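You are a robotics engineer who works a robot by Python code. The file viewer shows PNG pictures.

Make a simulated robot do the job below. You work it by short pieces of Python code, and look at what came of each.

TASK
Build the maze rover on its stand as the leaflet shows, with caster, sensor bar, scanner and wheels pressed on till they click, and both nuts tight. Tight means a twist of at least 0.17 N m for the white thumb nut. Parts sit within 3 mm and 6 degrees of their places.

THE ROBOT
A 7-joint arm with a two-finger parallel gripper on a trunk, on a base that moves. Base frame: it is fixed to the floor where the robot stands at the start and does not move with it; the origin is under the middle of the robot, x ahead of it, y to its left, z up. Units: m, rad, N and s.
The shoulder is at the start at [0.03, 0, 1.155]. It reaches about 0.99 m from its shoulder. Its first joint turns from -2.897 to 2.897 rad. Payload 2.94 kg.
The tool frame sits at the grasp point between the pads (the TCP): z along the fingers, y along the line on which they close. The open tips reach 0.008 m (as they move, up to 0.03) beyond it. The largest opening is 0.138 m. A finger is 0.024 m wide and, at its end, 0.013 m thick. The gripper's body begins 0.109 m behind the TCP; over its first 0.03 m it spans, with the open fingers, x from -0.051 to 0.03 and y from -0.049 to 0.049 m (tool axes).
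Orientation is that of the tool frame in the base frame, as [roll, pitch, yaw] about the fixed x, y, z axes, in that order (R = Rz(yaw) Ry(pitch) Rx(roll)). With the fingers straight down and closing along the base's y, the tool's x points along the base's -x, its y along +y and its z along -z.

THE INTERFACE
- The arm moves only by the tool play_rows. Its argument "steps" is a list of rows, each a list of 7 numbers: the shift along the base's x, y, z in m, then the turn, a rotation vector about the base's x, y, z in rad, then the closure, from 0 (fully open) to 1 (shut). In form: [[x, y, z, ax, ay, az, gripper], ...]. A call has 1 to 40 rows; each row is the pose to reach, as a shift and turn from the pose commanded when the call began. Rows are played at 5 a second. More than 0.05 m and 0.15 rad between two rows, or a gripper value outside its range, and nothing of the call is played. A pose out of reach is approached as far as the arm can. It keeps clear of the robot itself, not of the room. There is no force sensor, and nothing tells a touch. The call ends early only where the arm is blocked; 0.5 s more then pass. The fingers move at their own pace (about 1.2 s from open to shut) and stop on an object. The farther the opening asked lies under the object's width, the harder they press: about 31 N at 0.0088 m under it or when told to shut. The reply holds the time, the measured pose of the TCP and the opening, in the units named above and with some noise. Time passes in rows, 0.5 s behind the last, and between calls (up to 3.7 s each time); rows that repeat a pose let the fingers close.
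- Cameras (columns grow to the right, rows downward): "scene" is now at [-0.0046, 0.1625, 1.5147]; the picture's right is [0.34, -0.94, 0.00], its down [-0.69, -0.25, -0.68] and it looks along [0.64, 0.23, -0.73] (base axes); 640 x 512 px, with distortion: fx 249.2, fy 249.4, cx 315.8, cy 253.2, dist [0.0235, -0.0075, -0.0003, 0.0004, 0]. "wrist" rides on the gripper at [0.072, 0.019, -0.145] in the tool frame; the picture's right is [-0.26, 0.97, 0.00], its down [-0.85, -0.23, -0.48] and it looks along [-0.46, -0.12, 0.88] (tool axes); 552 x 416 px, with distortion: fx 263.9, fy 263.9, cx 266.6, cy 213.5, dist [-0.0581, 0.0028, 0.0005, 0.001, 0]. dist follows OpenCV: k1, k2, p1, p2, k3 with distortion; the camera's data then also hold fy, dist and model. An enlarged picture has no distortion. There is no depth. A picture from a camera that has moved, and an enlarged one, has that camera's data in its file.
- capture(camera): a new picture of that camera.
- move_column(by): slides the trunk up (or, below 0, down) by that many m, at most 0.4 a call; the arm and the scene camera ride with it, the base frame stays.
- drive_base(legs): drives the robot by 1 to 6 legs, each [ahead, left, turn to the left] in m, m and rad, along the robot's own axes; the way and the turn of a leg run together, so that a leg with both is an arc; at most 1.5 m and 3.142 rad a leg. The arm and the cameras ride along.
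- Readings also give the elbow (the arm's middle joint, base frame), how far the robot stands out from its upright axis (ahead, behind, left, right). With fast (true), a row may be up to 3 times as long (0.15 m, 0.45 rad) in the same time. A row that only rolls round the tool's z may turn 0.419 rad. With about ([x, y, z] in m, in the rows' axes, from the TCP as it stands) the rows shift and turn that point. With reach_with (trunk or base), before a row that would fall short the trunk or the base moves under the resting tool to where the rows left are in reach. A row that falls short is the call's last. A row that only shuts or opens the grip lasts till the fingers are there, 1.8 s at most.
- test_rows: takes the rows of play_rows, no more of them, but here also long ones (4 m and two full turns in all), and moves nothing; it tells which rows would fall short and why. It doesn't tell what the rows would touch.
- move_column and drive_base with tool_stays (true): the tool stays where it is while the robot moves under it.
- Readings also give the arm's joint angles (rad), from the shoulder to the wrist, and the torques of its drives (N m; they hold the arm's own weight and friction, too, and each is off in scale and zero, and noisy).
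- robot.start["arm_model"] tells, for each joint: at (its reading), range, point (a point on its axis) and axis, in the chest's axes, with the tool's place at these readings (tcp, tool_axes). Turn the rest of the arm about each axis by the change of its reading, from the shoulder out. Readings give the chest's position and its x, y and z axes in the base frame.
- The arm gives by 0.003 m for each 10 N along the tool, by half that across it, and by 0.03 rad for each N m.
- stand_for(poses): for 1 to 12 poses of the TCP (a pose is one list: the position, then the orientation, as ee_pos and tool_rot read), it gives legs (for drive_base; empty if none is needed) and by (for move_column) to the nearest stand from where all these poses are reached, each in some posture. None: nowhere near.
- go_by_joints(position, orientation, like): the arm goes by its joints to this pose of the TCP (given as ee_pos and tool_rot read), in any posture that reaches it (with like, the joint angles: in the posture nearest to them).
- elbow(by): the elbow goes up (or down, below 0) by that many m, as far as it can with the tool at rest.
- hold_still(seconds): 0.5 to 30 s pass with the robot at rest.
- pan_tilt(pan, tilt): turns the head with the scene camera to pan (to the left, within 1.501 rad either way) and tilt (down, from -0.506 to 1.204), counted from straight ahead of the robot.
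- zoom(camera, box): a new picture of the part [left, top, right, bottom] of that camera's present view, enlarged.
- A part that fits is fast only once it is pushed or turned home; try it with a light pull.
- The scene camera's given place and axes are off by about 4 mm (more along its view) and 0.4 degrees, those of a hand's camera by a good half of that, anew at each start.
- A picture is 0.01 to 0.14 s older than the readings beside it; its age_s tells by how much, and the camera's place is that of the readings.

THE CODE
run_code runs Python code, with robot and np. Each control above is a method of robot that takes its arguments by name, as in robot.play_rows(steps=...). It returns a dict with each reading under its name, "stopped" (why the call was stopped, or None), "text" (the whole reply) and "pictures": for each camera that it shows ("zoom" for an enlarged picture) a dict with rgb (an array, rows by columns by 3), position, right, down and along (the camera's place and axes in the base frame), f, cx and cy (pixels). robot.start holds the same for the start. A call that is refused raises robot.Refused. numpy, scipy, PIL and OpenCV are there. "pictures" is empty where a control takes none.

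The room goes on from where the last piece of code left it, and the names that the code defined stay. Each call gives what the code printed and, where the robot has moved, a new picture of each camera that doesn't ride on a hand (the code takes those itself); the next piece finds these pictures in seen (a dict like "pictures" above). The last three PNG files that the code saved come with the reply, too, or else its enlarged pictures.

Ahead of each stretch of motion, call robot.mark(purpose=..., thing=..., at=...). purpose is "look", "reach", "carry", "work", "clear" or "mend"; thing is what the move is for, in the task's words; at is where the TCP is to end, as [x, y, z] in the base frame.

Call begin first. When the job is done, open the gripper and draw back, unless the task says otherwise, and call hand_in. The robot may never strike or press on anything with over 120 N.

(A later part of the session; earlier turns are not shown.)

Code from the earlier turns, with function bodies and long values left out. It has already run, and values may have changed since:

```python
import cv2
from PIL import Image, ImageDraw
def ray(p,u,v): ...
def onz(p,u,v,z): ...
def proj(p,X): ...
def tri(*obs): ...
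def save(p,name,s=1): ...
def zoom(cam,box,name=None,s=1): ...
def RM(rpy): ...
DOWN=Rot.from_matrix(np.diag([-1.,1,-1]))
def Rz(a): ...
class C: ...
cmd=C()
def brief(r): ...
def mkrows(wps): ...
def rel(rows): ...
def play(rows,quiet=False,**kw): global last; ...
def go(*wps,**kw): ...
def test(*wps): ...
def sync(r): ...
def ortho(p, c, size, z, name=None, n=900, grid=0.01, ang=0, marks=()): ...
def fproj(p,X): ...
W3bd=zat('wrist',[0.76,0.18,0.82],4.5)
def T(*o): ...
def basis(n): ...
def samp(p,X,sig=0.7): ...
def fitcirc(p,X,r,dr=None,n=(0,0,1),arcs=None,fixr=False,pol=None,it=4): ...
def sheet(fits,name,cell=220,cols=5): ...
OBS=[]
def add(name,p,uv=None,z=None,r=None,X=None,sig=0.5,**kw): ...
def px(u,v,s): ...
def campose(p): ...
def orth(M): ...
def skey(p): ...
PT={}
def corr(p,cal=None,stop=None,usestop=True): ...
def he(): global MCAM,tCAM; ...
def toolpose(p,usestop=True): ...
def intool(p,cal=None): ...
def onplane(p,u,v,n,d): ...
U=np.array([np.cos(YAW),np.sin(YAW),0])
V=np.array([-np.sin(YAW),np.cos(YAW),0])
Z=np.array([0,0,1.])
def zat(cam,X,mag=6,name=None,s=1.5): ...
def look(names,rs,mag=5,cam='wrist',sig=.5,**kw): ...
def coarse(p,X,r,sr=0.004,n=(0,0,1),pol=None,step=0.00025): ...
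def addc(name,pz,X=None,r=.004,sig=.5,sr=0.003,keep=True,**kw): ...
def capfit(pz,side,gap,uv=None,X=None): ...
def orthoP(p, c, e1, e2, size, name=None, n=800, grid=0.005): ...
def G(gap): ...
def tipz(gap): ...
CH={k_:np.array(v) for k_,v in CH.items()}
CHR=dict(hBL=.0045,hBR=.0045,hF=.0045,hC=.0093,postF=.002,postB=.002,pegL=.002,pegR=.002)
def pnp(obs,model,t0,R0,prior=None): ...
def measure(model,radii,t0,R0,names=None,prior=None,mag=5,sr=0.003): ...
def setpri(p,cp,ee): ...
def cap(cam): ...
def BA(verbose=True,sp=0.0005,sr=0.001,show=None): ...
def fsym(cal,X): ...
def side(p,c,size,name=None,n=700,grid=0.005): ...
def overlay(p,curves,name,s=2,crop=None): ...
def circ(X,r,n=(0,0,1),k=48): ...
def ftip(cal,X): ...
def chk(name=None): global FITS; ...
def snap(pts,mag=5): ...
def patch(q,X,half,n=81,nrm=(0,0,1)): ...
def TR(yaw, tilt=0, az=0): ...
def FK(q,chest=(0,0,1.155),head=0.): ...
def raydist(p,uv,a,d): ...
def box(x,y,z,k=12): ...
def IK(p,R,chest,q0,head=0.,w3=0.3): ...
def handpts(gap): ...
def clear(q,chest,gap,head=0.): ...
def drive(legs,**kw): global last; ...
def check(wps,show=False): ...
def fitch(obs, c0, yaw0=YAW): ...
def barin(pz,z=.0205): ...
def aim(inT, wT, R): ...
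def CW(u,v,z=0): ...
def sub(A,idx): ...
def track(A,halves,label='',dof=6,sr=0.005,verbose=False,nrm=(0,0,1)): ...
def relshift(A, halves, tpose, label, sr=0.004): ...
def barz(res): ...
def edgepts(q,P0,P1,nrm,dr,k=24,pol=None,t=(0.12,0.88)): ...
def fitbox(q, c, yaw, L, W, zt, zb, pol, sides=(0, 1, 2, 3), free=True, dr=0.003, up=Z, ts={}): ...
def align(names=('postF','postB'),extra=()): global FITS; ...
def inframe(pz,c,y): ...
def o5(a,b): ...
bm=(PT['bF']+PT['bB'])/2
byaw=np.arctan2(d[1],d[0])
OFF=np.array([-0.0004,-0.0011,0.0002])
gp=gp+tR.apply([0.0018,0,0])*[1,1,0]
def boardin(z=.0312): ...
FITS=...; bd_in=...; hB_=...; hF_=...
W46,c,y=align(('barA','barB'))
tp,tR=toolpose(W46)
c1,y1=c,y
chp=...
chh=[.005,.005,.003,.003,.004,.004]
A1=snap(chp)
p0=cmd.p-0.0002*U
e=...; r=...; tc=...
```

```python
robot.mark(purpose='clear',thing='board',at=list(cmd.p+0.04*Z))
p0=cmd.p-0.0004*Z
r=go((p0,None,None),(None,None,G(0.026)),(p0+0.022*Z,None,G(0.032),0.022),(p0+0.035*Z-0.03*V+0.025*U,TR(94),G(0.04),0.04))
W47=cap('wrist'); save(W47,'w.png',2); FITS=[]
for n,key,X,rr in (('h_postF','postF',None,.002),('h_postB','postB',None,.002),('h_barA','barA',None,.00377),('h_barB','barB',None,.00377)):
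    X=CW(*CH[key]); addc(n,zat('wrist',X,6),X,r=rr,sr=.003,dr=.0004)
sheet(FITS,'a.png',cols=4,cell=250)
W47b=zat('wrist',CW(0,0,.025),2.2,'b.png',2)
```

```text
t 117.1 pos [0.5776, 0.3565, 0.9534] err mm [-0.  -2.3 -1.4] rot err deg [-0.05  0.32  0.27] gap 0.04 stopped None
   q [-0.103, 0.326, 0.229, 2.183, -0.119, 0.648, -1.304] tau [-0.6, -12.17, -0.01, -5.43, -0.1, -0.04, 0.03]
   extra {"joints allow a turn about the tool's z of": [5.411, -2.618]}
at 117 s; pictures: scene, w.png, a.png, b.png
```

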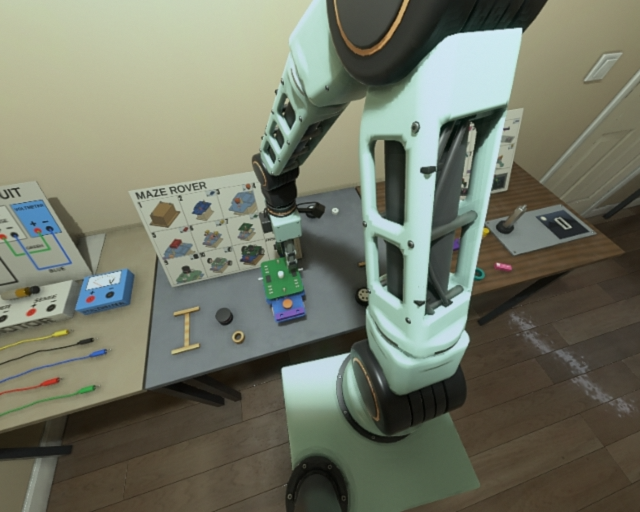

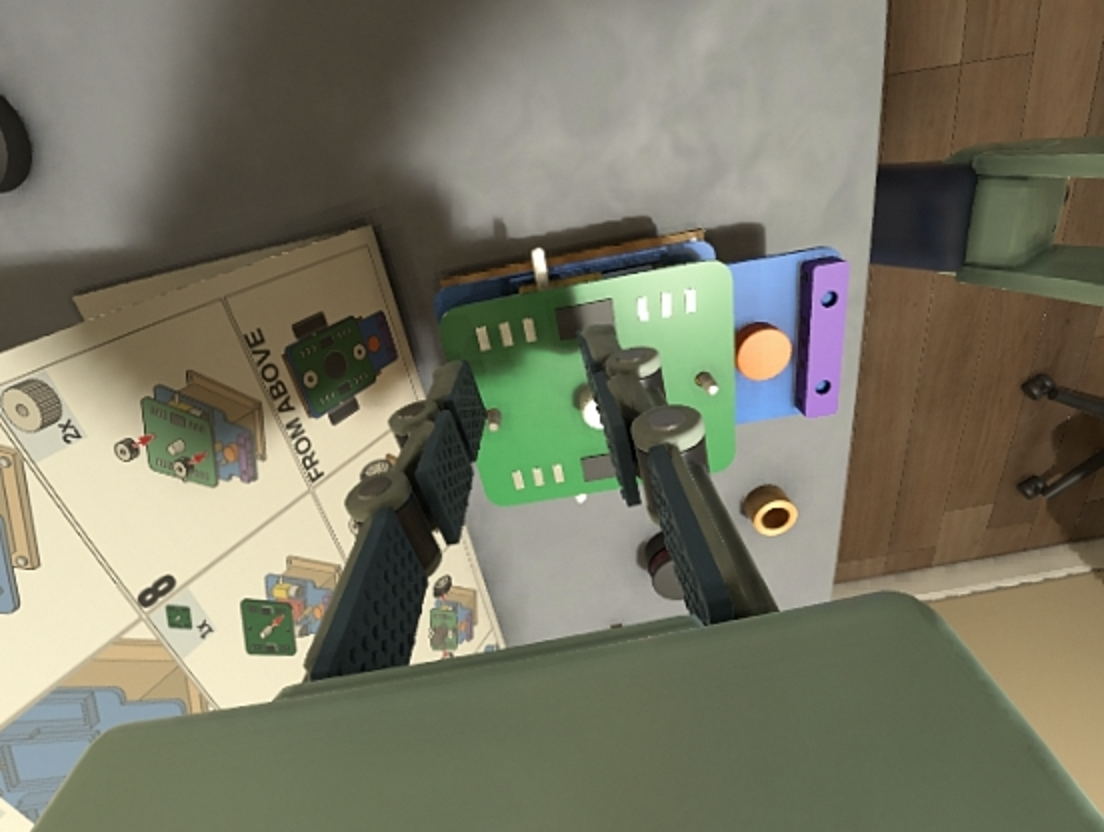

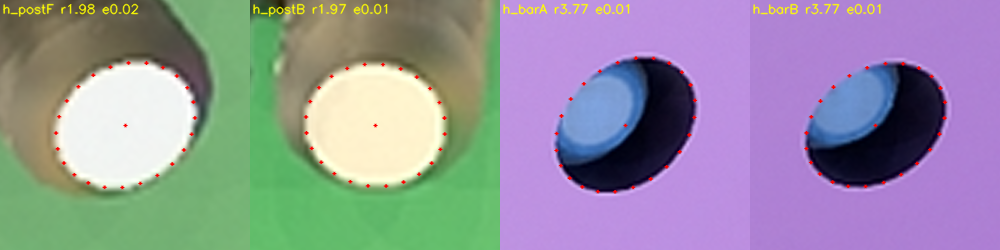

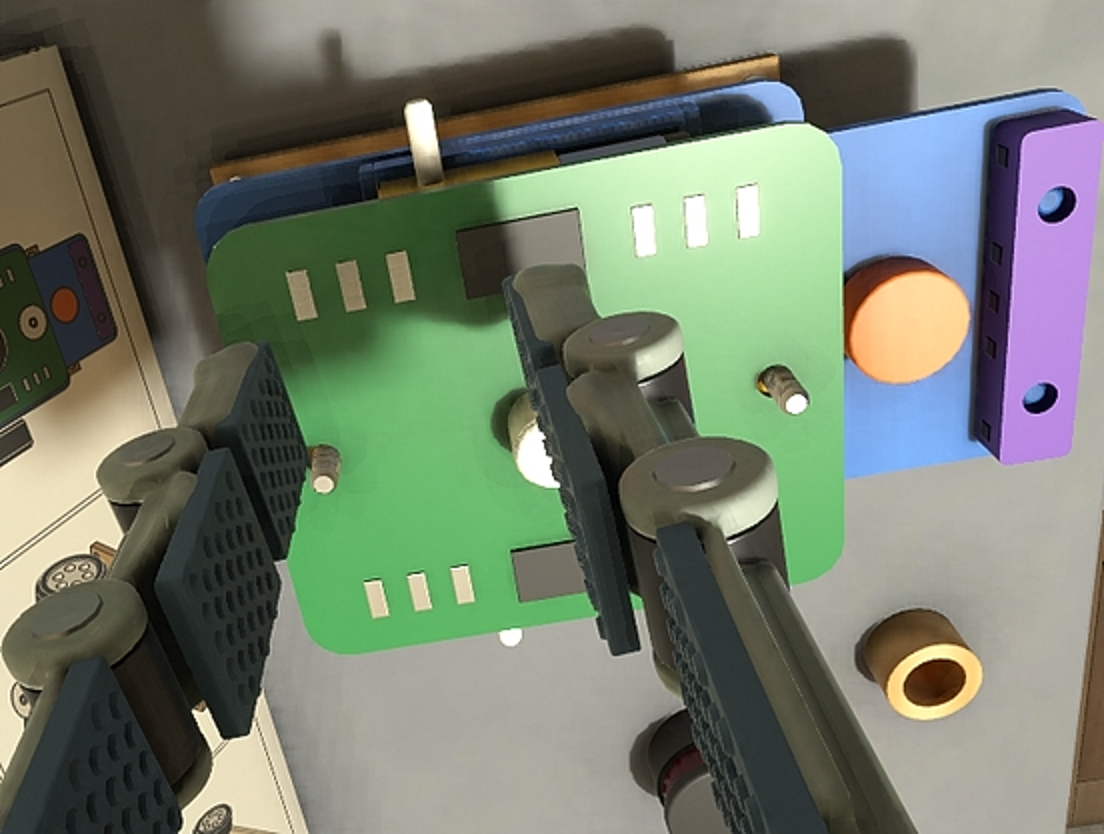

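```python
c47,y47=fitch([(o['name'][2:],o['p'],o['uv']) for o in OBS if o['name'].startswith('h_')],c1,y1); c1,y1=c47,y47
GRN=[.5,-1,.5]
x0,E=fitbox(corr(W3bd),bm,byaw,.12,.10,.803,.8002,GRN,dr=.005)
for zb in (.0245,.0255,.0265):
    x,E=fitbox(inframe(W47b,c47,y47),[0,0],0,.12,.10,zb,zb,None,dr=.002,ts={0:(.1,.35),1:(.1,.8),2:(.6,.9),3:(.15,.85)})
BA(False,show=['nut1'])
n1=PT['nut1'].copy()
Rn=TR(135)
gp=np.r_[n1[:2],0.8030+tipz(.024)]-OFF
robot.mark(purpose='reach',thing='thumb nut',at=list(gp))
wp=[([.70,.25,.945],TR(110),G(.042)),(gp+0.06*Z+0.02*V-0.03*U,TR(130),None),(gp+0.02*Z,Rn,G(.04),.03)]
check(wp)
```

```text
res [-1.1  0.4 -3.4  0.1  2.3 -0.5  1.8  0.4]
box c [0.7363 0.1859] yaw -0.55 L,W [122.13 103.83] res 0.059
box c [-0.0002  0.0004] yaw 0.05 L,W [122.83 104.13] res 0.079
box c [ 0.0005 -0.0001] yaw 0.13 L,W [123.57 103.68] res 0.05
box c [ 0.0005 -0.0006] yaw 0.14 L,W [122.99 103.23] res 0.061
rms/sig 0.37 bad [('pBR', 'wrist', 7, array([-2.4,  0.3]))]
scene mm [-3.18 -2.   -1.47] deg [-0.168  0.314 -0.106] sd [0.95 1.07 1.09] [0.069 0.068 0.058]
wrist mm [ 0.85  0.94 -5.47] deg [-0.168  0.166  0.068] sd [0.18 0.38 0.78] [0.047 0.035 0.039]
   nut1 [0.8501 0.1465 0.8111] [0.55 0.33 1.08]
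{'hand_leaf': 0.03, 'fore_leaf': 0.138, 'wrist_leaf': 0.085, 'wall': 0.065, 'low': 0.822, '-ik': -0.0} q end [ 0.15  1.09  0.    1.09  0.    0.97 -2.58] q4 range [1.09 2.11]
every row is in reach
at 117 s; pictures: scene
```

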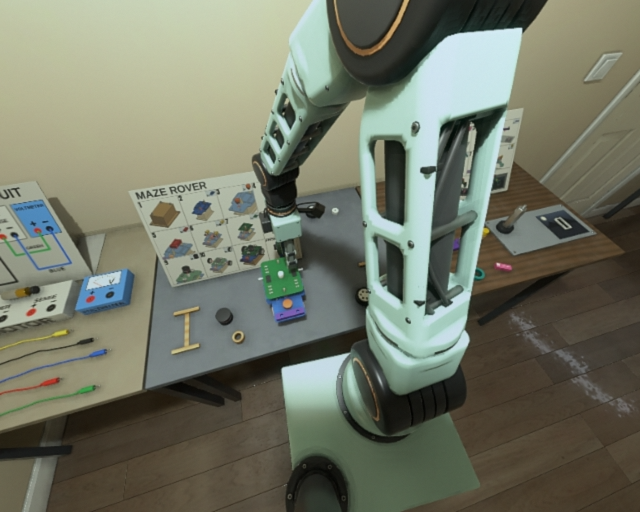

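```python
wp[0]=([.68,.235,.945],TR(110),G(.042))
r=go(*wp)
W48=cap('wrist'); save(W48,'w.png',2); FITS=[]
look(['nut1'],[.0033],sr=.003); look(['wh2'],[.0197],mag=4); sheet(FITS,'a.png',cols=4,cell=250)
tp,tR=toolpose(W48); e=tR.inv().apply(FITS[0][1]['X']-tp); print('nut in tool',e*1e3)
```

```text
t 119.8 pos [0.8496, 0.1453, 0.8518] err mm [-0.9 -2.3 -0.6] rot err deg [0.33 0.24 0.06] gap 0.04 stopped None
   q [0.29, 1.107, 0.272, 1.079, -0.286, 0.997, -2.436] tau [-0.4, -23.72, 1.94, -7.34, 0.03, 0.03, -0.01]
   extra {"joints allow a turn about the tool's z of": [6.109, -0.698]}
nut in tool [ 0.1244  0.2503 41.2083]
at 120 s; pictures: scene, w.png, a.png
```

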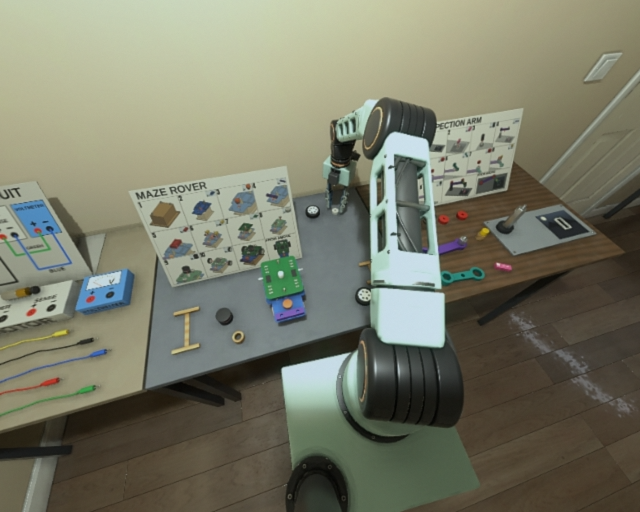

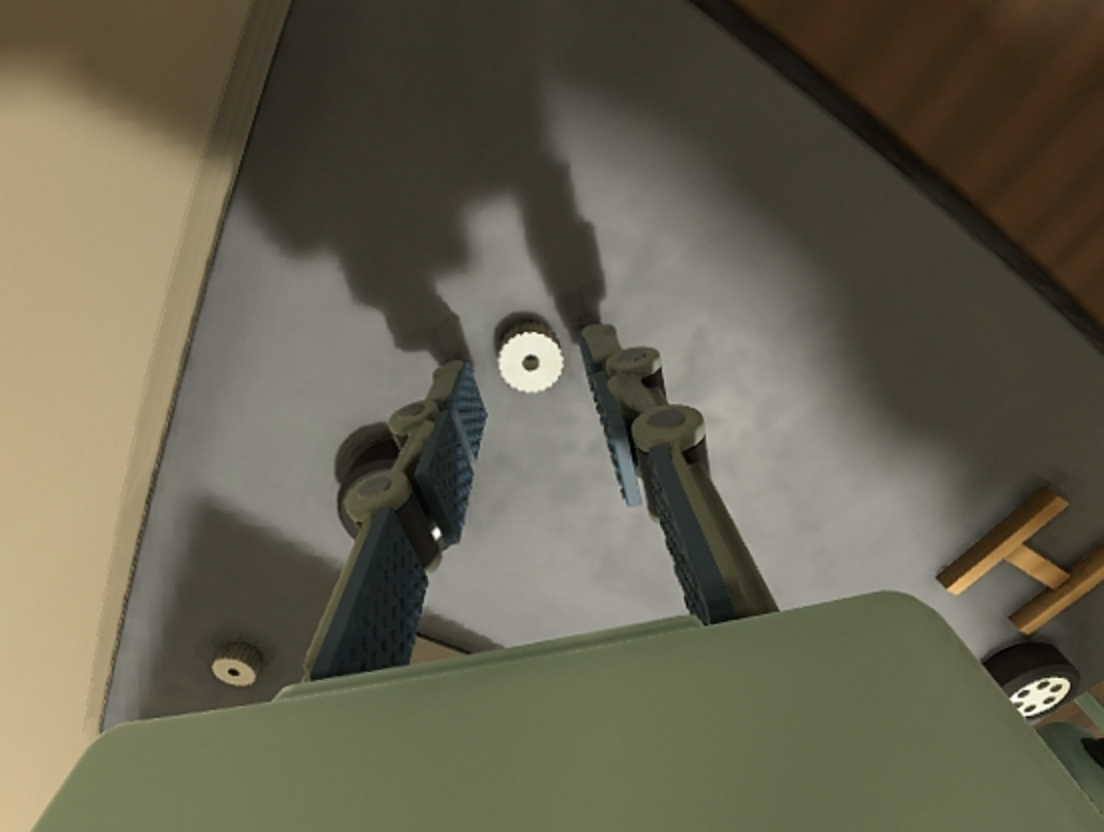

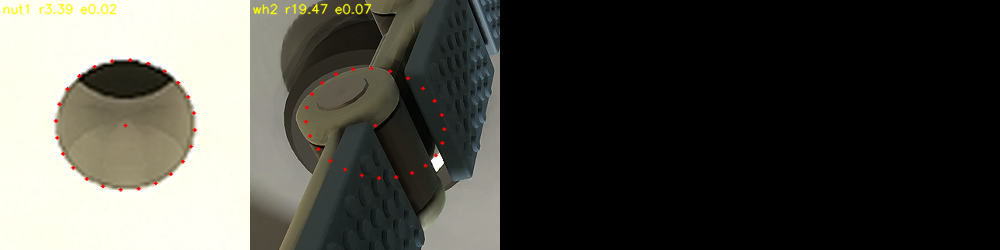

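```python
OBS[:]=[o for o in OBS if not(o['name']=='wh2' and skey(o['p'])==skey(W48))]
r=go((gp,None,G(.036),.011),(None,None,G(.014)),(None,None,None))
def nutin(z,sr=.002):
    W=cap('wrist'); tp,tR=toolpose(W); X=np.array([0,0,z]); pz=zat('wrist',tp+tR.apply(X),6); q=intool(pz)
    f=fitcirc(q,coarse(q,X,.00335,sr),.00335,dr=.0005); FITS.append(('nut',f)); print('nut hole in tool',np.round(f['X']*1e3,2),'r',round(f['r']*1e3,3)); return f['X'],pz
nz=toolpose(cap('wrist'))[0][2]-0.8116; FITS=[]
nu_in,pz=nutin(nz); save(pz,'b.png',1.5); NZ0=pz
Rt=TR(205)
pt=aim(nu_in,CW(-.048,0,.0375+.012+.003),Rt)-OFF
p0=cmd.p.copy()
wp=[(p0+0.025*Z,None,None,0.025),([.78,.17,.93],TR(147),None),([.62,.25,.965],TR(180),None),(pt+0.022*Z-0.035*V+0.008*U,TR(200),None),(pt+0.012*Z-0.002*V,Rt,None,0.025),(pt,None,None,0.012)]
check(wp)
```

```text
t 121.5 pos [0.8514, 0.1475, 0.8327] err mm [ 0.9 -0.1  0.3] rot err deg [0.33 0.24 0.06] gap 0.0251 stopped None
   q [0.286, 1.14, 0.269, 1.07, -0.291, 0.972, -2.433] tau [-0.52, -23.99, 1.87, -7.0, -0.04, -0.03, -0.01]
   extra {"joints allow a turn about the tool's z of": [6.109, -0.698]}
nut hole in tool [ 0.74  0.15 21.18] r 3.376
{'hand_leaf': 0.076, 'fore_leaf': 0.151, 'wrist_leaf': 0.113, 'wall': 0.065, 'low': 0.829, '-ik': -0.01} q end [-0.1   0.26  0.39  2.39 -0.2   0.52 -3.  ] q4 range [1.09 2.39]
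every row is in reach
at 122 s; pictures: scene, b.png
```

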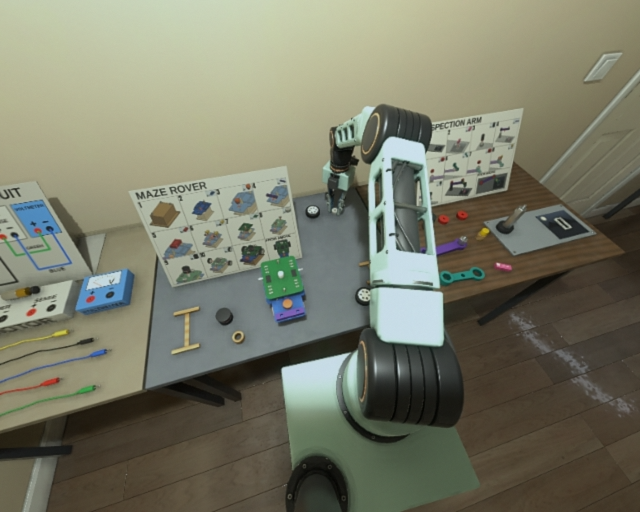

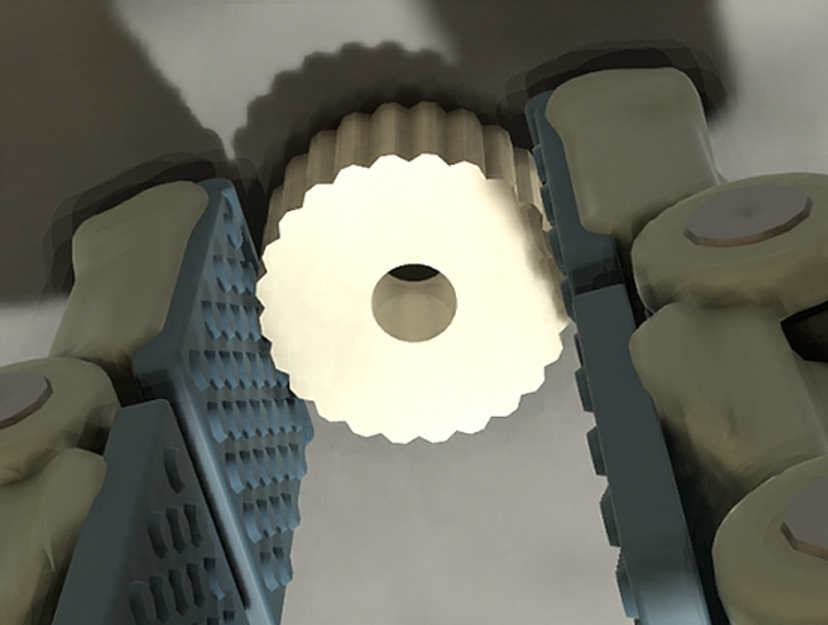

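```python
Rt=TR(197); pt=aim(nu_in,CW(-.048,0,.0375+.012+.003),Rt)-OFF
wp=[(p0+0.025*Z,None,None,0.025),([.78,.17,.93],TR(145),None),([.62,.25,.965],TR(175),None),(pt+0.022*Z-0.035*V+0.008*U,TR(193),None),(pt+0.012*Z-0.002*V,Rt,None,0.025),(pt,None,None,0.012)]
robot.mark(purpose='carry',thing='thumb nut',at=list(pt-0.004*Z))
r=go(*wp)
W49=cap('wrist'); save(W49,'w.png',2); tp,tR=toolpose(W49); FITS=[]
nu_in,pz=nutin(nz); save(pz,'b.png',1.5)
```

```text
t 125.4 pos [0.5017, 0.3818, 0.9371] err mm [-0.  -2.2 -0.4] rot err deg [-0.23  0.03 -0.17] gap 0.0251 stopped None
   q [0.202, 0.311, 0.717, 2.389, -0.396, 0.555, -2.676] tau [-1.04, -9.9, 1.62, -4.68, 0.1, 0.03, 0.03]
   extra {"joints allow a turn about the tool's z of": [6.283, -1.047]}
nut hole in tool [ 0.71  0.15 21.18] r 3.389
at 125 s; pictures: scene, w.png, b.png
```

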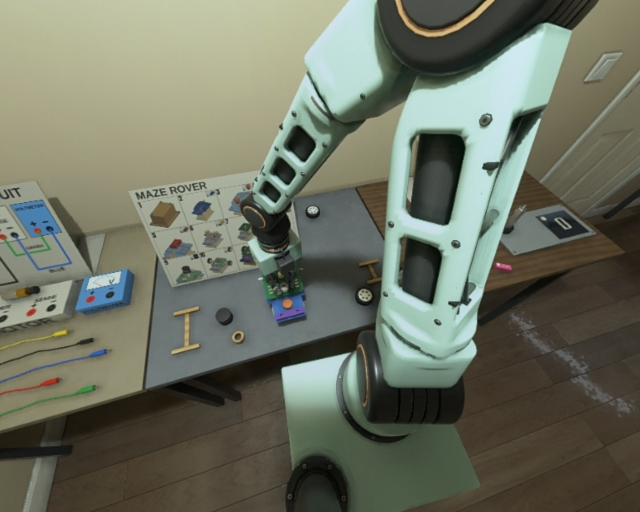

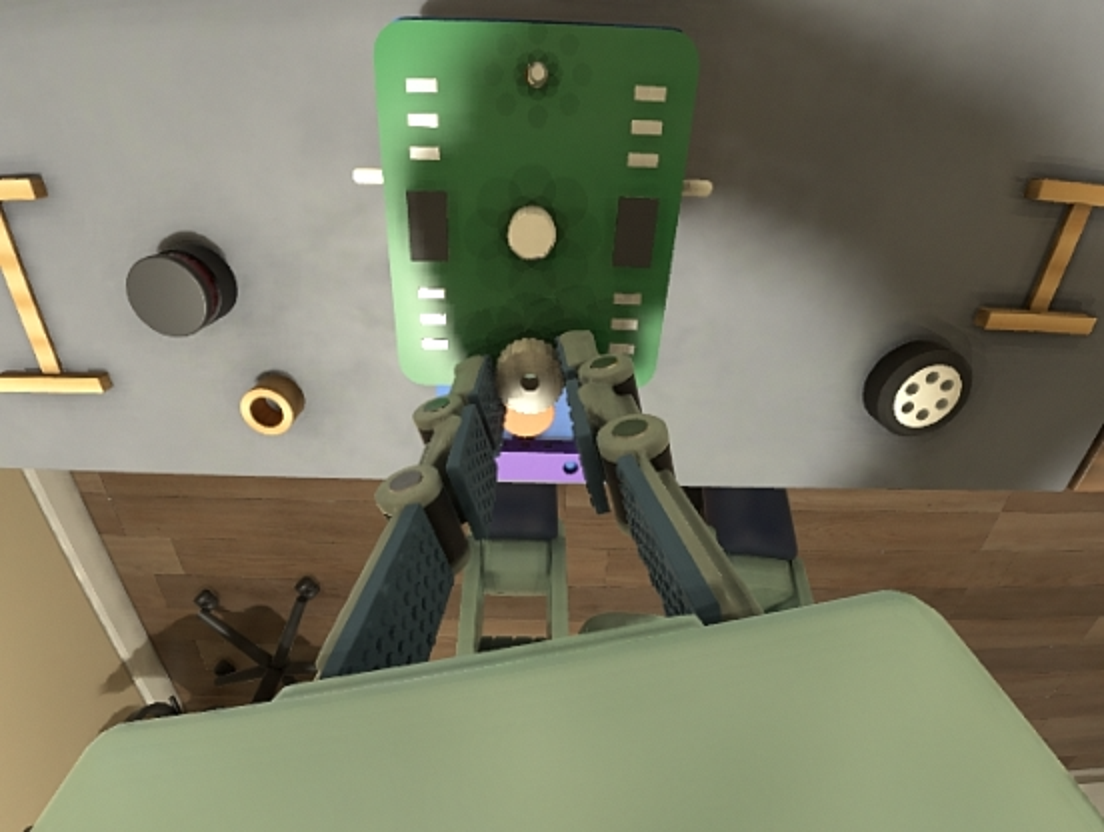

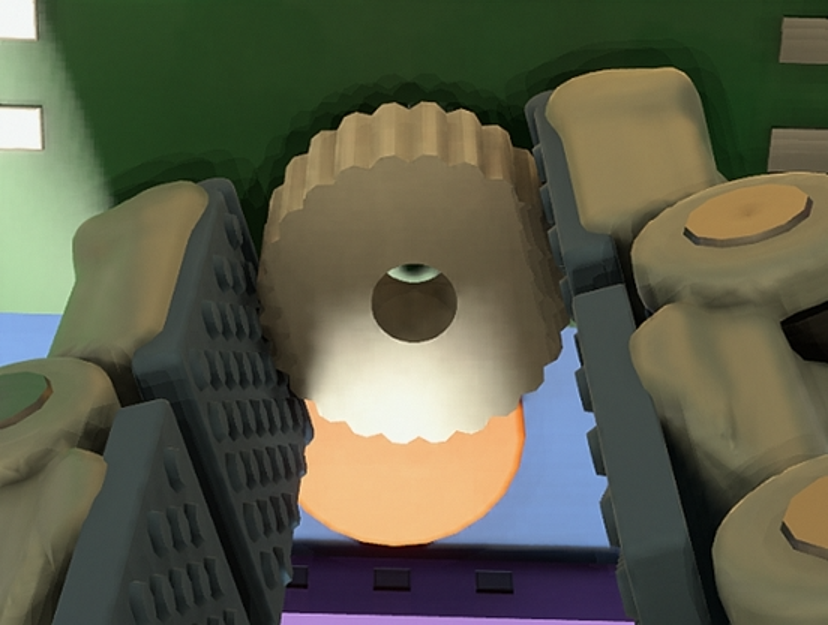

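```python
import inspect
print(cmd.p,cmd.g, CH, CHR)
W=cap('wrist'); save(W,'w.png',2)
tp,tR=toolpose(W); print(tp, last['ee_pos'], last['joint torques'])
z=zat('wrist',tp+tR.apply([0,0,0.028]),5,'z.png',2)
```

```text
[0.5017 0.384  0.9375] 0.8983297022512708 {'hBL': array([0.053, 0.024, 0.   ]), 'hBR': array([ 0.053, -0.024,  0.   ]), 'hF': array([-0.054,  0.024,  0.   ]), 'hC': array([-0.08,  0.  ,  0.  ]), 'postF': array([-0.048 ,  0.    ,  0.0375]), 'postB': array([0.048 , 0.    , 0.0375]), 'pegL': array([-0.1092,  0.022 ,  0.0087]), 'pegR': array([-0.1092, -0.022 ,  0.0087]), 'barA': array([-0.1092, -0.022 ,  0.012 ]), 'barB': array([-0.1092,  0.022 ,  0.012 ]), 'cap': array([-0.08 ,  0.   ,  0.012])} {'hBL': 0.0045, 'hBR': 0.0045, 'hF': 0.0045, 'hC': 0.0093, 'postF': 0.002, 'postB': 0.002, 'pegL': 0.002, 'pegR': 0.002, 'barA': 0.00377, 'barB': 0.00377, 'cap': 0.01285}
[0.5014 0.3822 0.9377] [0.5017, 0.3818, 0.9371] [-1.04, -9.9, 1.62, -4.68, 0.1, 0.03, 0.03]
at 125 s; pictures: w.png, z.png
```

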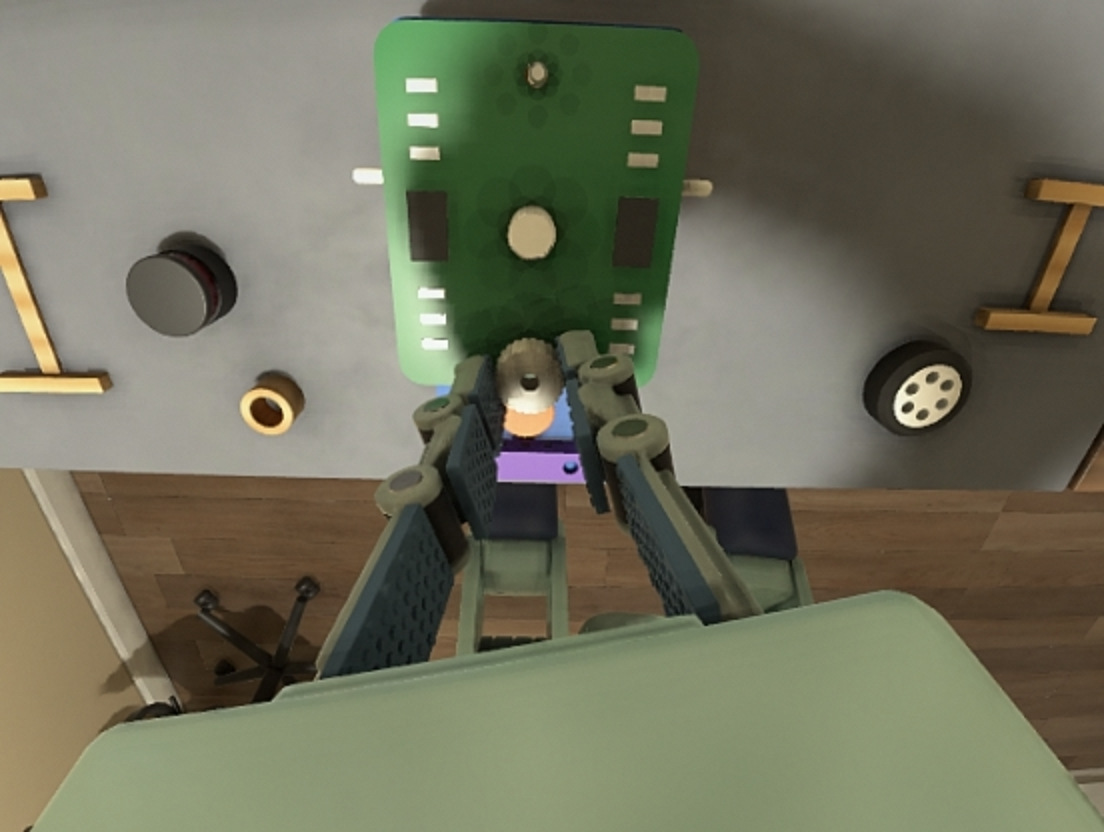

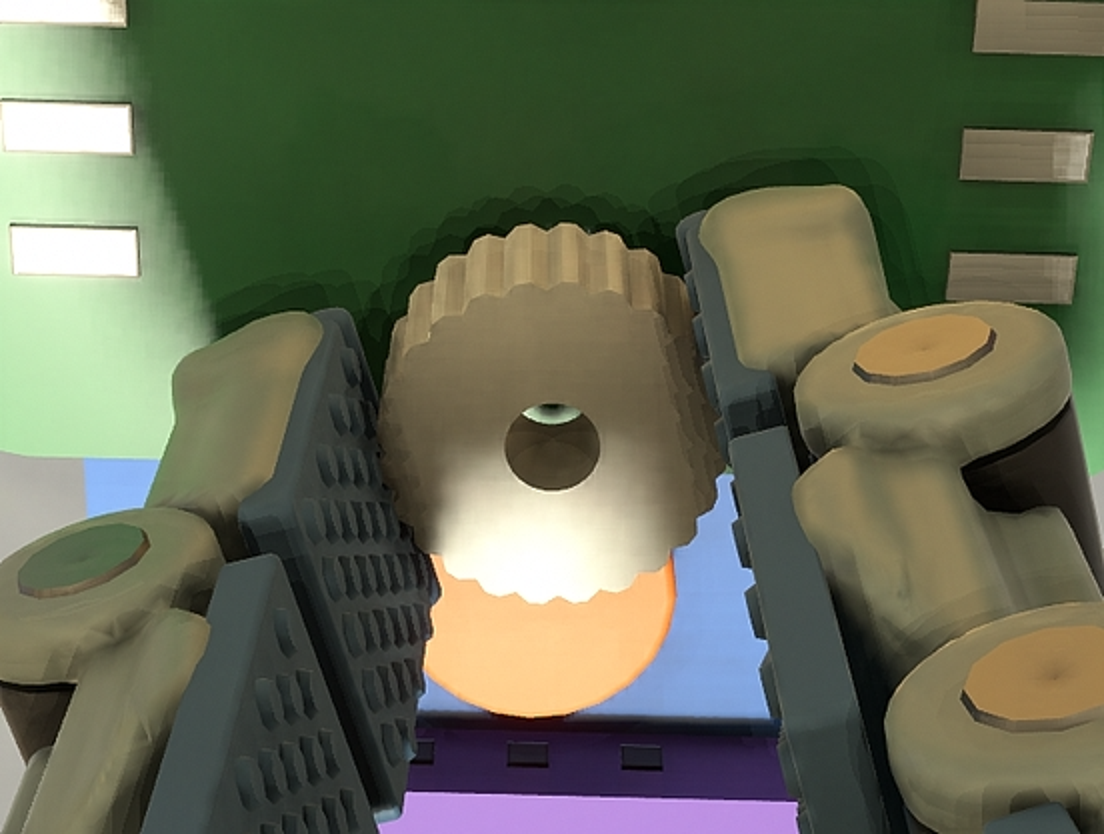

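```python
for k in range(3):
    W,c,y=align(('postB','barA'))
    tp,tR=toolpose(W)
    P=c+Rz(y).apply(CH['postF'])
    print(np.round(c,4),np.degrees(y),'post in tool',np.round(tR.inv().apply(P-tp)*1e3,2), 'tool z axis',np.round(tR.apply([0,0,1]),4))
sheet(FITS,'f.png')
nu,pz=nutin(0.02118)
q=corr(pz)
im=pz['rgb'].copy(); im=cv2.resize(im,None,fx=2,fy=2,interpolation=cv2.INTER_CUBIC)
th=np.linspace(0,2*np.pi,40)
for X,r,col in [(P,.002,(255,0,0)),(P-[0,0,.001],.003,(255,255,0)),(tp+tR.apply(nu+[0,0,.012]),.00338,(0,255,255))]:
    for u in fproj(q,X+r*np.c_[np.cos(th),np.sin(th),0*th]): cv2.circle(im,(int(u[0]*2+.5),int(u[1]*2+.5)),1,col,-1)
Image.fromarray(im).save('o.png')
```

```text
res [-0.  -0.3  0.1  1.2]
[0.5491 0.3861 0.864 ] 3.900621712478756 post in tool [ 0.23 -0.74 36.17] tool z axis [-0.0026 -0.0033 -1.    ]
res [-0.  -0.3  0.1  1.2]
[0.5491 0.3861 0.864 ] 3.9038264107029 post in tool [ 0.23 -0.74 36.17] tool z axis [-0.0026 -0.0033 -1.    ]
res [-0.  -0.3  0.1  1.2]
[0.5491 0.3861 0.864 ] 3.901625516629076 post in tool [ 0.23 -0.74 36.17] tool z axis [-0.0026 -0.0033 -1.    ]
nut hole in tool [ 0.72  0.15 21.18] r 3.388
at 125 s; pictures: f.png, o.png
```

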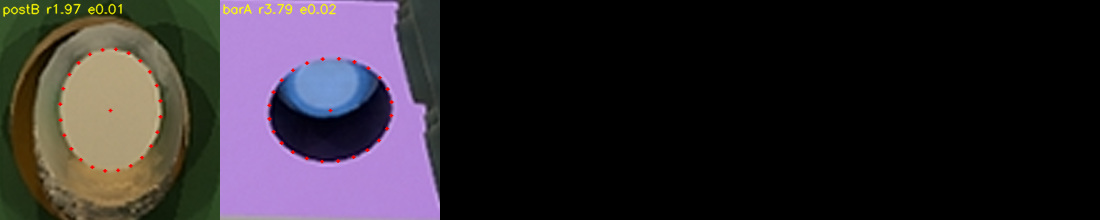

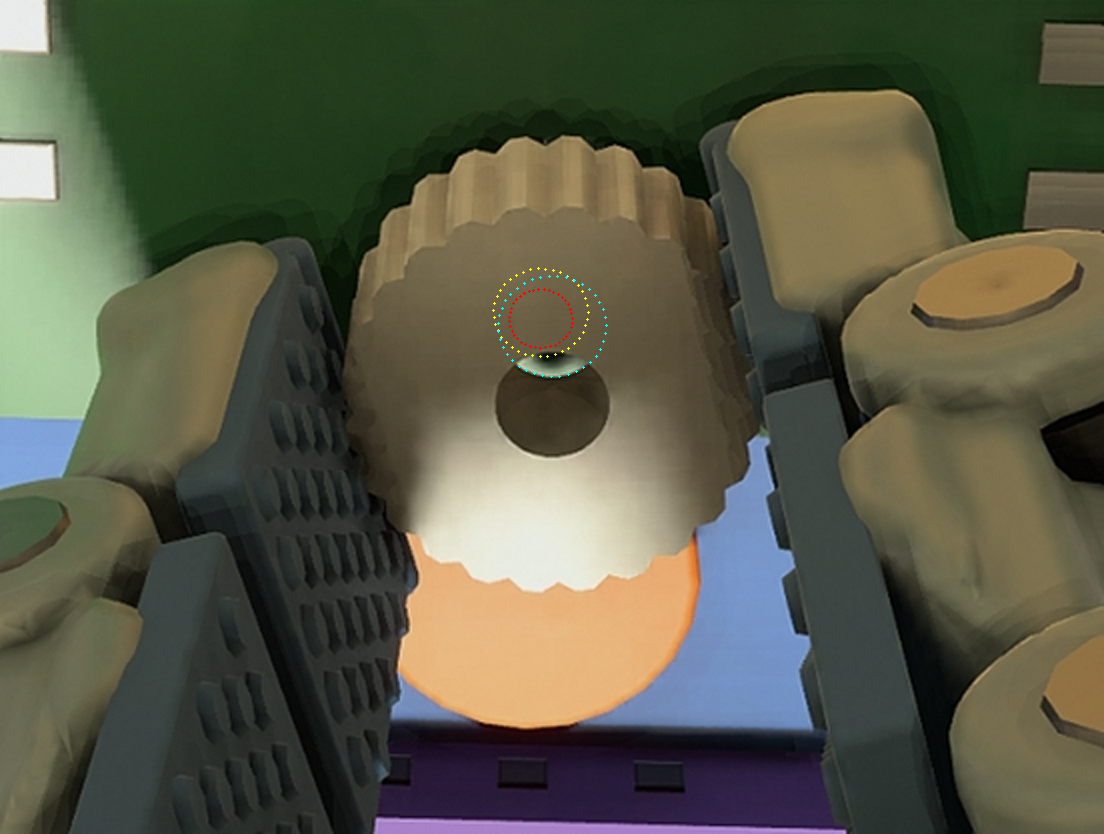

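```python
cW,yW=c,y
pts=[cW+Rz(yW).apply(p) for p in [CH['postB'],CH['barA'],[0.0,0,0.0415],[0.032,0.040,0.0255],[0.032,-0.040,0.0255],[-0.033,0.040,0.0255],[-0.033,-0.040,0.0255]]]
HV=[.005,.006,.011,.009,.009,.009,.009]
A=snap(pts)
tp0,tR0=toolpose(A[0]); Pw=cW+Rz(yW).apply(CH['postF'])
d=tR0.apply([0.23e-3-0.72e-3,-0.74e-3-0.15e-3,0]); print(d)
robot.mark(purpose='carry',thing='thumb nut',at=[0.501,0.384,0.932])
go((cmd.p+[d[0]*0.9,d[1]*0.9,-0.002],None,None),(cmd.p+[d[0]*0.9,d[1]*0.9,-0.005],None,None,0.0015))
def nutrep(label=''):
    t,R=track(A,HV,label)
    nu,pz=nutin(nz_est[0]); 
    print('   post tip in tool',np.round(R.inv().apply(Pw-t)*1e3,2))
    return t,R,nu,pz
nz_est=[0.02118]
t,R,nu,pz=nutrep('lower')
save(pz,'z.png',1.5)
```

```text
[-0.0008  0.0007 -0.    ]
t 126.4 pos [0.5016, 0.3826, 0.9326] err mm [ 0.6 -2.   0.1] rot err deg [-0.29  0.01 -0.17] gap 0.0251 stopped None
   q [0.185, 0.323, 0.703, 2.393, -0.415, 0.541, -2.653] tau [-0.42, -10.25, 1.66, -4.48, 0.1, -0.13, -0.06]
   extra {"joints allow a turn about the tool's z of": [6.283, -1.047]}
pnp rms px 0.18
lower 7 pts: tool moved mm [-1.25  0.84 -4.49] deg [-0.02 -0.02  0.01]
nut hole in tool [ 0.71  0.15 21.18] r 3.385
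   post tip in tool [ 1.08  0.49 31.68]
at 126 s; pictures: scene, z.png
```

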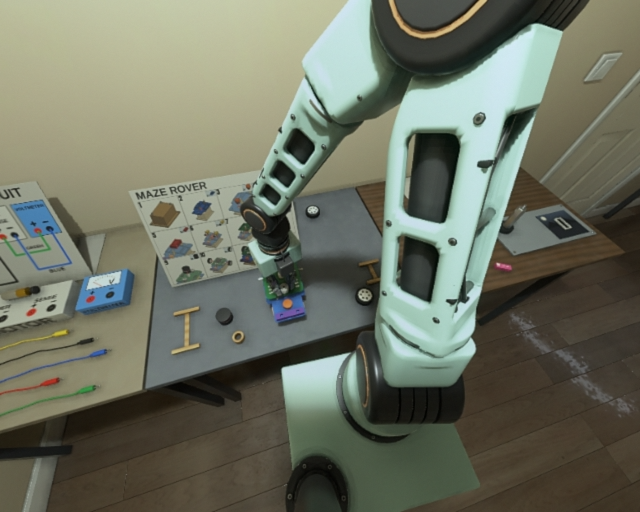

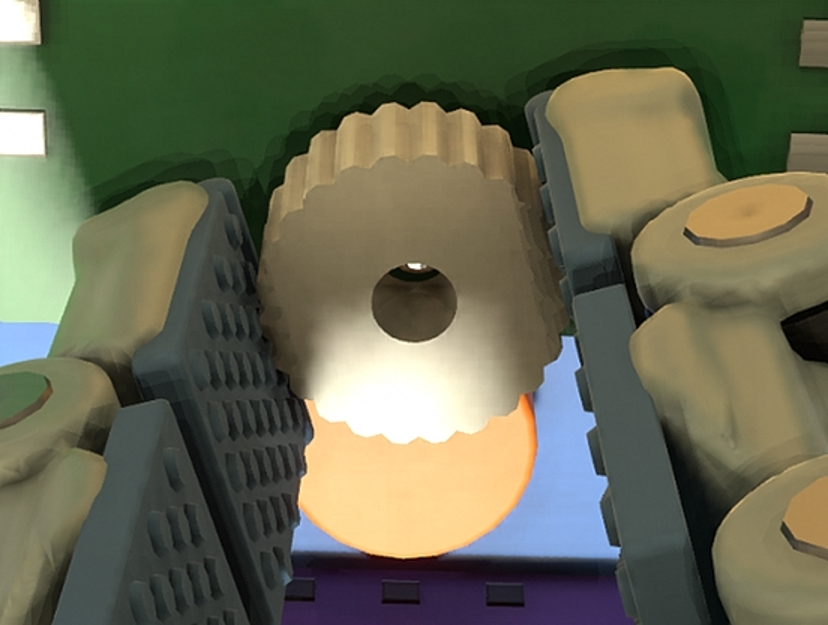

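```python
d=R.apply([0.3e-3,0.3e-3,0])
go((cmd.p+[d[0],d[1],-0.0015],None,None))
t,R,nu,pz=nutrep('lower')
save(pz,'z.png',1.5)
```

```text
t 127.0 pos [0.5027, 0.3842, 0.9316] err mm [ 1.3 -0.2  0.6] rot err deg [-0.29  0.01 -0.17] gap 0.0249 stopped None
   q [0.182, 0.328, 0.7, 2.391, -0.422, 0.538, -2.649] tau [-0.32, -9.36, 1.23, -5.1, -0.12, 0.05, -0.01]
   extra {"joints allow a turn about the tool's z of": [6.283, -1.047]}
pnp rms px 0.17
lower 7 pts: tool moved mm [-0.36  0.69 -6.05] deg [-0.01 -0.02 -0.01]
nut hole in tool [ 0.72  0.15 21.18] r 3.396
   post tip in tool [ 0.29  0.04 30.12]
at 127 s; pictures: scene, z.png
```

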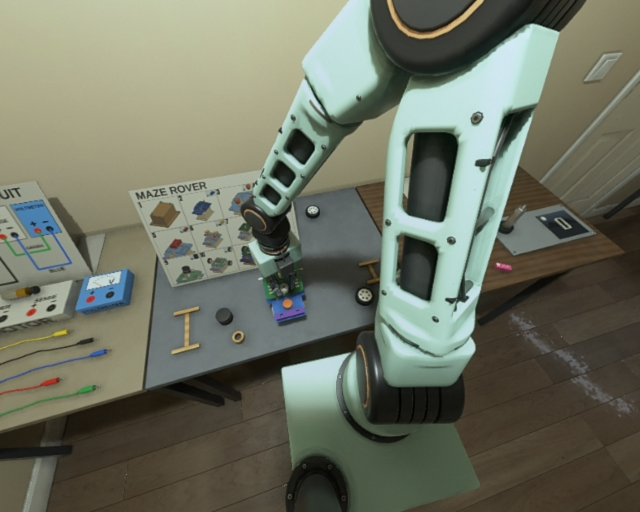

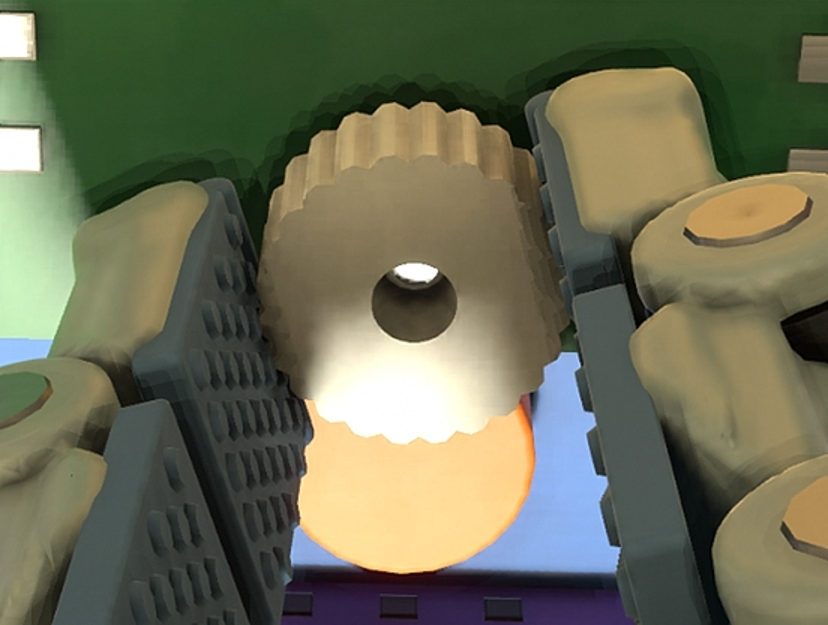

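```python
go((cmd.p+[-0.0001,0,-0.002],None,None))
t,R,nu,pz=nutrep('lower')
save(pz,'z.png',1.5)
```

```text
t 127.6 pos [0.5006, 0.3836, 0.929] err mm [-0.7 -0.8  0. ] rot err deg [-0.29  0.01 -0.17] gap 0.0249 stopped None
   q [0.176, 0.332, 0.695, 2.395, -0.429, 0.532, -2.641] tau [-0.87, -9.96, 1.46, -4.53, -0.08, -0.11, 0.01]
   extra {"joints allow a turn about the tool's z of": [6.283, -1.047]}
pnp rms px 0.26
lower 7 pts: tool moved mm [-1.17  0.95 -7.66] deg [-0.02 -0.    0.  ]
nut hole in tool [ 0.73  0.16 21.18] r 3.395
   post tip in tool [ 0.95  0.57 28.51]
at 128 s; pictures: scene, z.png
```

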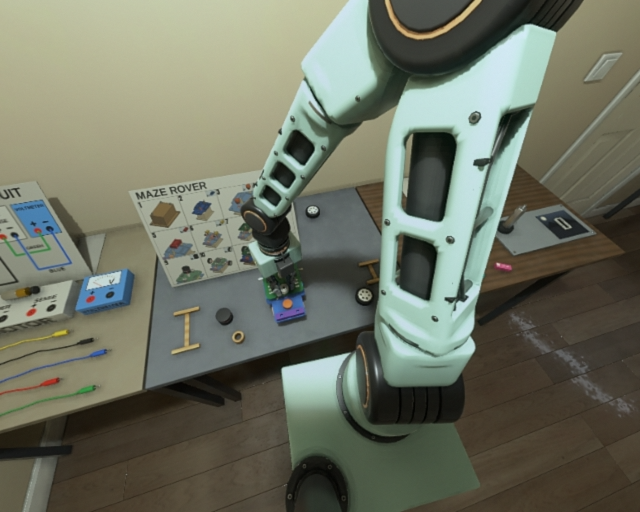

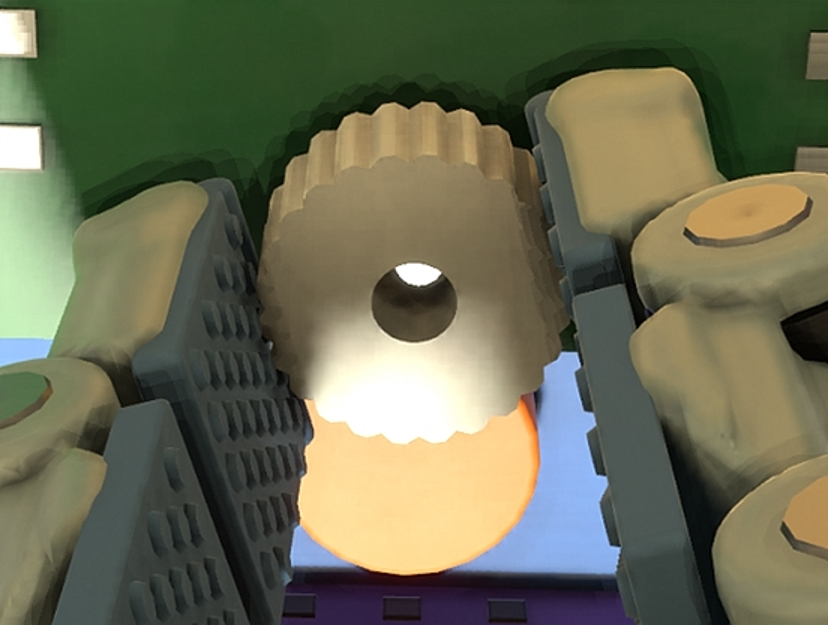

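```python
go((cmd.p+[0,0,-0.0015],None,None))
t,R,nu,pz=nutrep('lower')
save(pz,'z.png',1.5)
```

```text
t 128.2 pos [0.5012, 0.383, 0.9292] err mm [-0.1 -1.4  1.7] rot err deg [-0.29  0.01 -0.17] gap 0.0254 stopped None
   q [0.173, 0.337, 0.691, 2.395, -0.436, 0.529, -2.635] tau [-1.2, -9.53, 1.61, -4.21, -0.1, -0.1, 0.08]
   extra {"joints allow a turn about the tool's z of": [6.283, -1.047]}
pnp rms px 0.26
lower 7 pts: tool moved mm [-1.06  0.95 -9.1 ] deg [-0.01  0.    0.  ]
nut hole in tool [ 0.72  0.15 21.18] r 3.394
   post tip in tool [ 0.85  0.54 27.07]
at 128 s; pictures: scene, z.png
```

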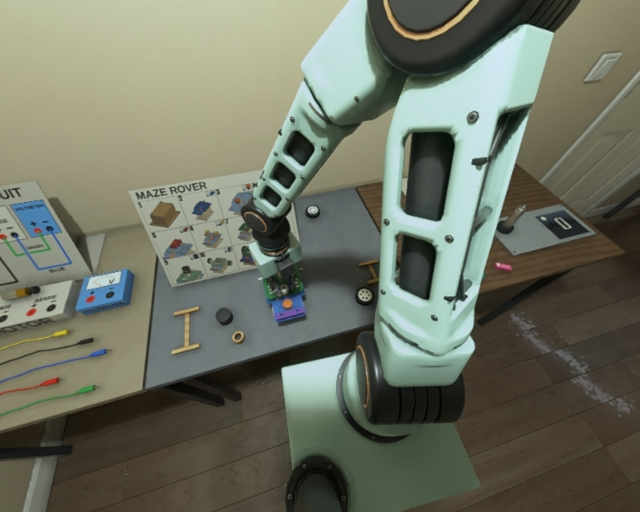

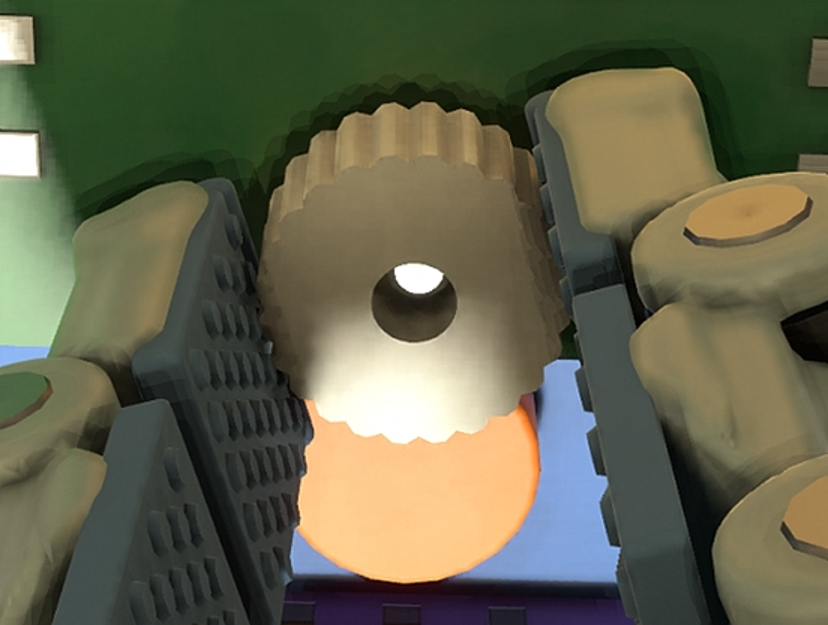

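```python
d=R.apply([0.05e-3,0.25e-3,0])
go((cmd.p+[d[0],d[1],-0.002],None,None))
t,R,nu,pz=nutrep('lower')
save(pz,'z.png',1.5)
```

```text
t 128.7 pos [0.5011, 0.383, 0.9254] err mm [-0.4 -1.2 -0.1] rot err deg [-0.29  0.01 -0.17] gap 0.0249 stopped None
   q [0.166, 0.344, 0.682, 2.395, -0.447, 0.524, -2.627] tau [-1.1, -11.08, 1.3, -4.34, -0.06, -0.15, 0.04]
   extra {"joints allow a turn about the tool's z of": [6.283, -1.047]}
pnp rms px 0.55
lower 7 pts: tool moved mm [ -0.83   0.66 -11.83] deg [-0.02 -0.05 -0.02]
nut hole in tool [ 0.69  0.13 21.18] r 3.347
   post tip in tool [ 0.71  0.18 24.35]
at 129 s; pictures: scene, z.png
```

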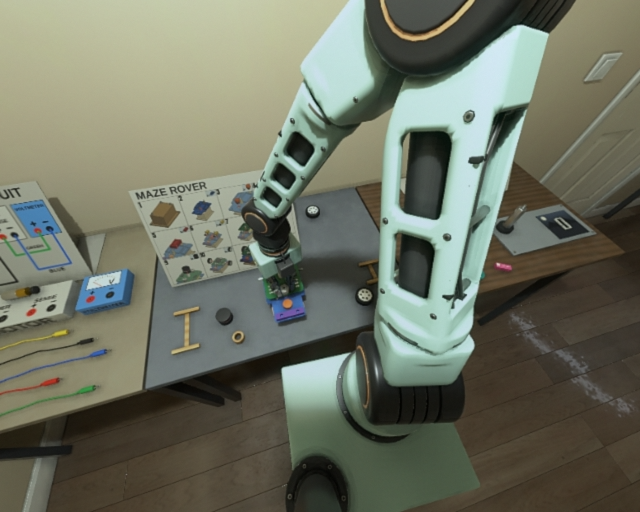

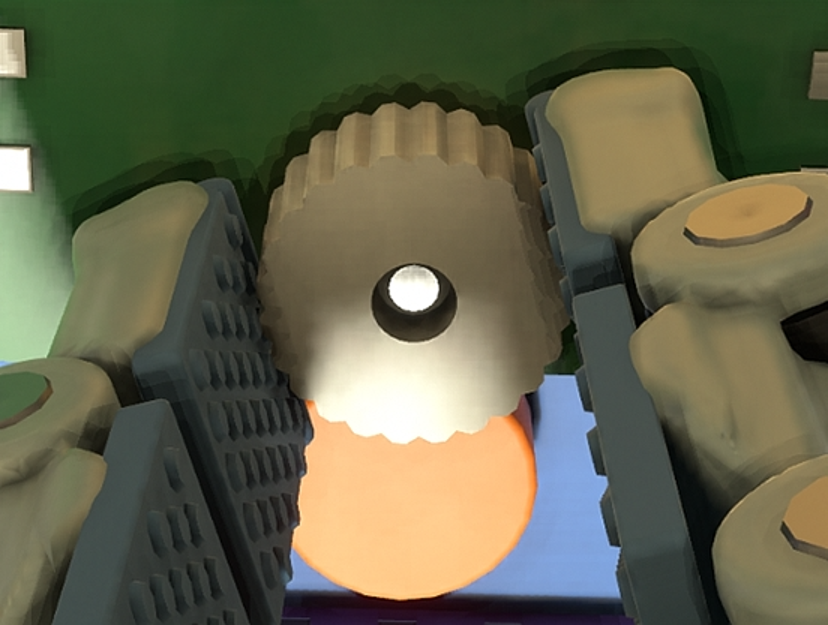

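```python
go((cmd.p+[0,0,-0.002],None,None))
t,R,nu,pz=nutrep('lower')
save(pz,'z.png',1.5)
```

```text
t 129.1 pos [0.501, 0.3831, 0.9253] err mm [-0.5 -1.1  1.8] rot err deg [-0.29  0.01 -0.29] gap 0.0253 stopped None
   q [0.164, 0.346, 0.681, 2.395, -0.447, 0.522, -2.625] tau [-0.84, -8.24, 1.25, -4.35, -0.14, -0.27, 0.06]
   extra {"joints allow a turn about the tool's z of": [6.283, -1.047]}
pnp rms px 0.56
lower 7 pts: tool moved mm [ -0.84   0.68 -11.86] deg [-0.07 -0.06  0.  ]
nut hole in tool [ 0.69  0.14 21.18] r 3.355
   post tip in tool [ 0.72  0.18 24.32]
at 129 s; pictures: scene, z.png
```

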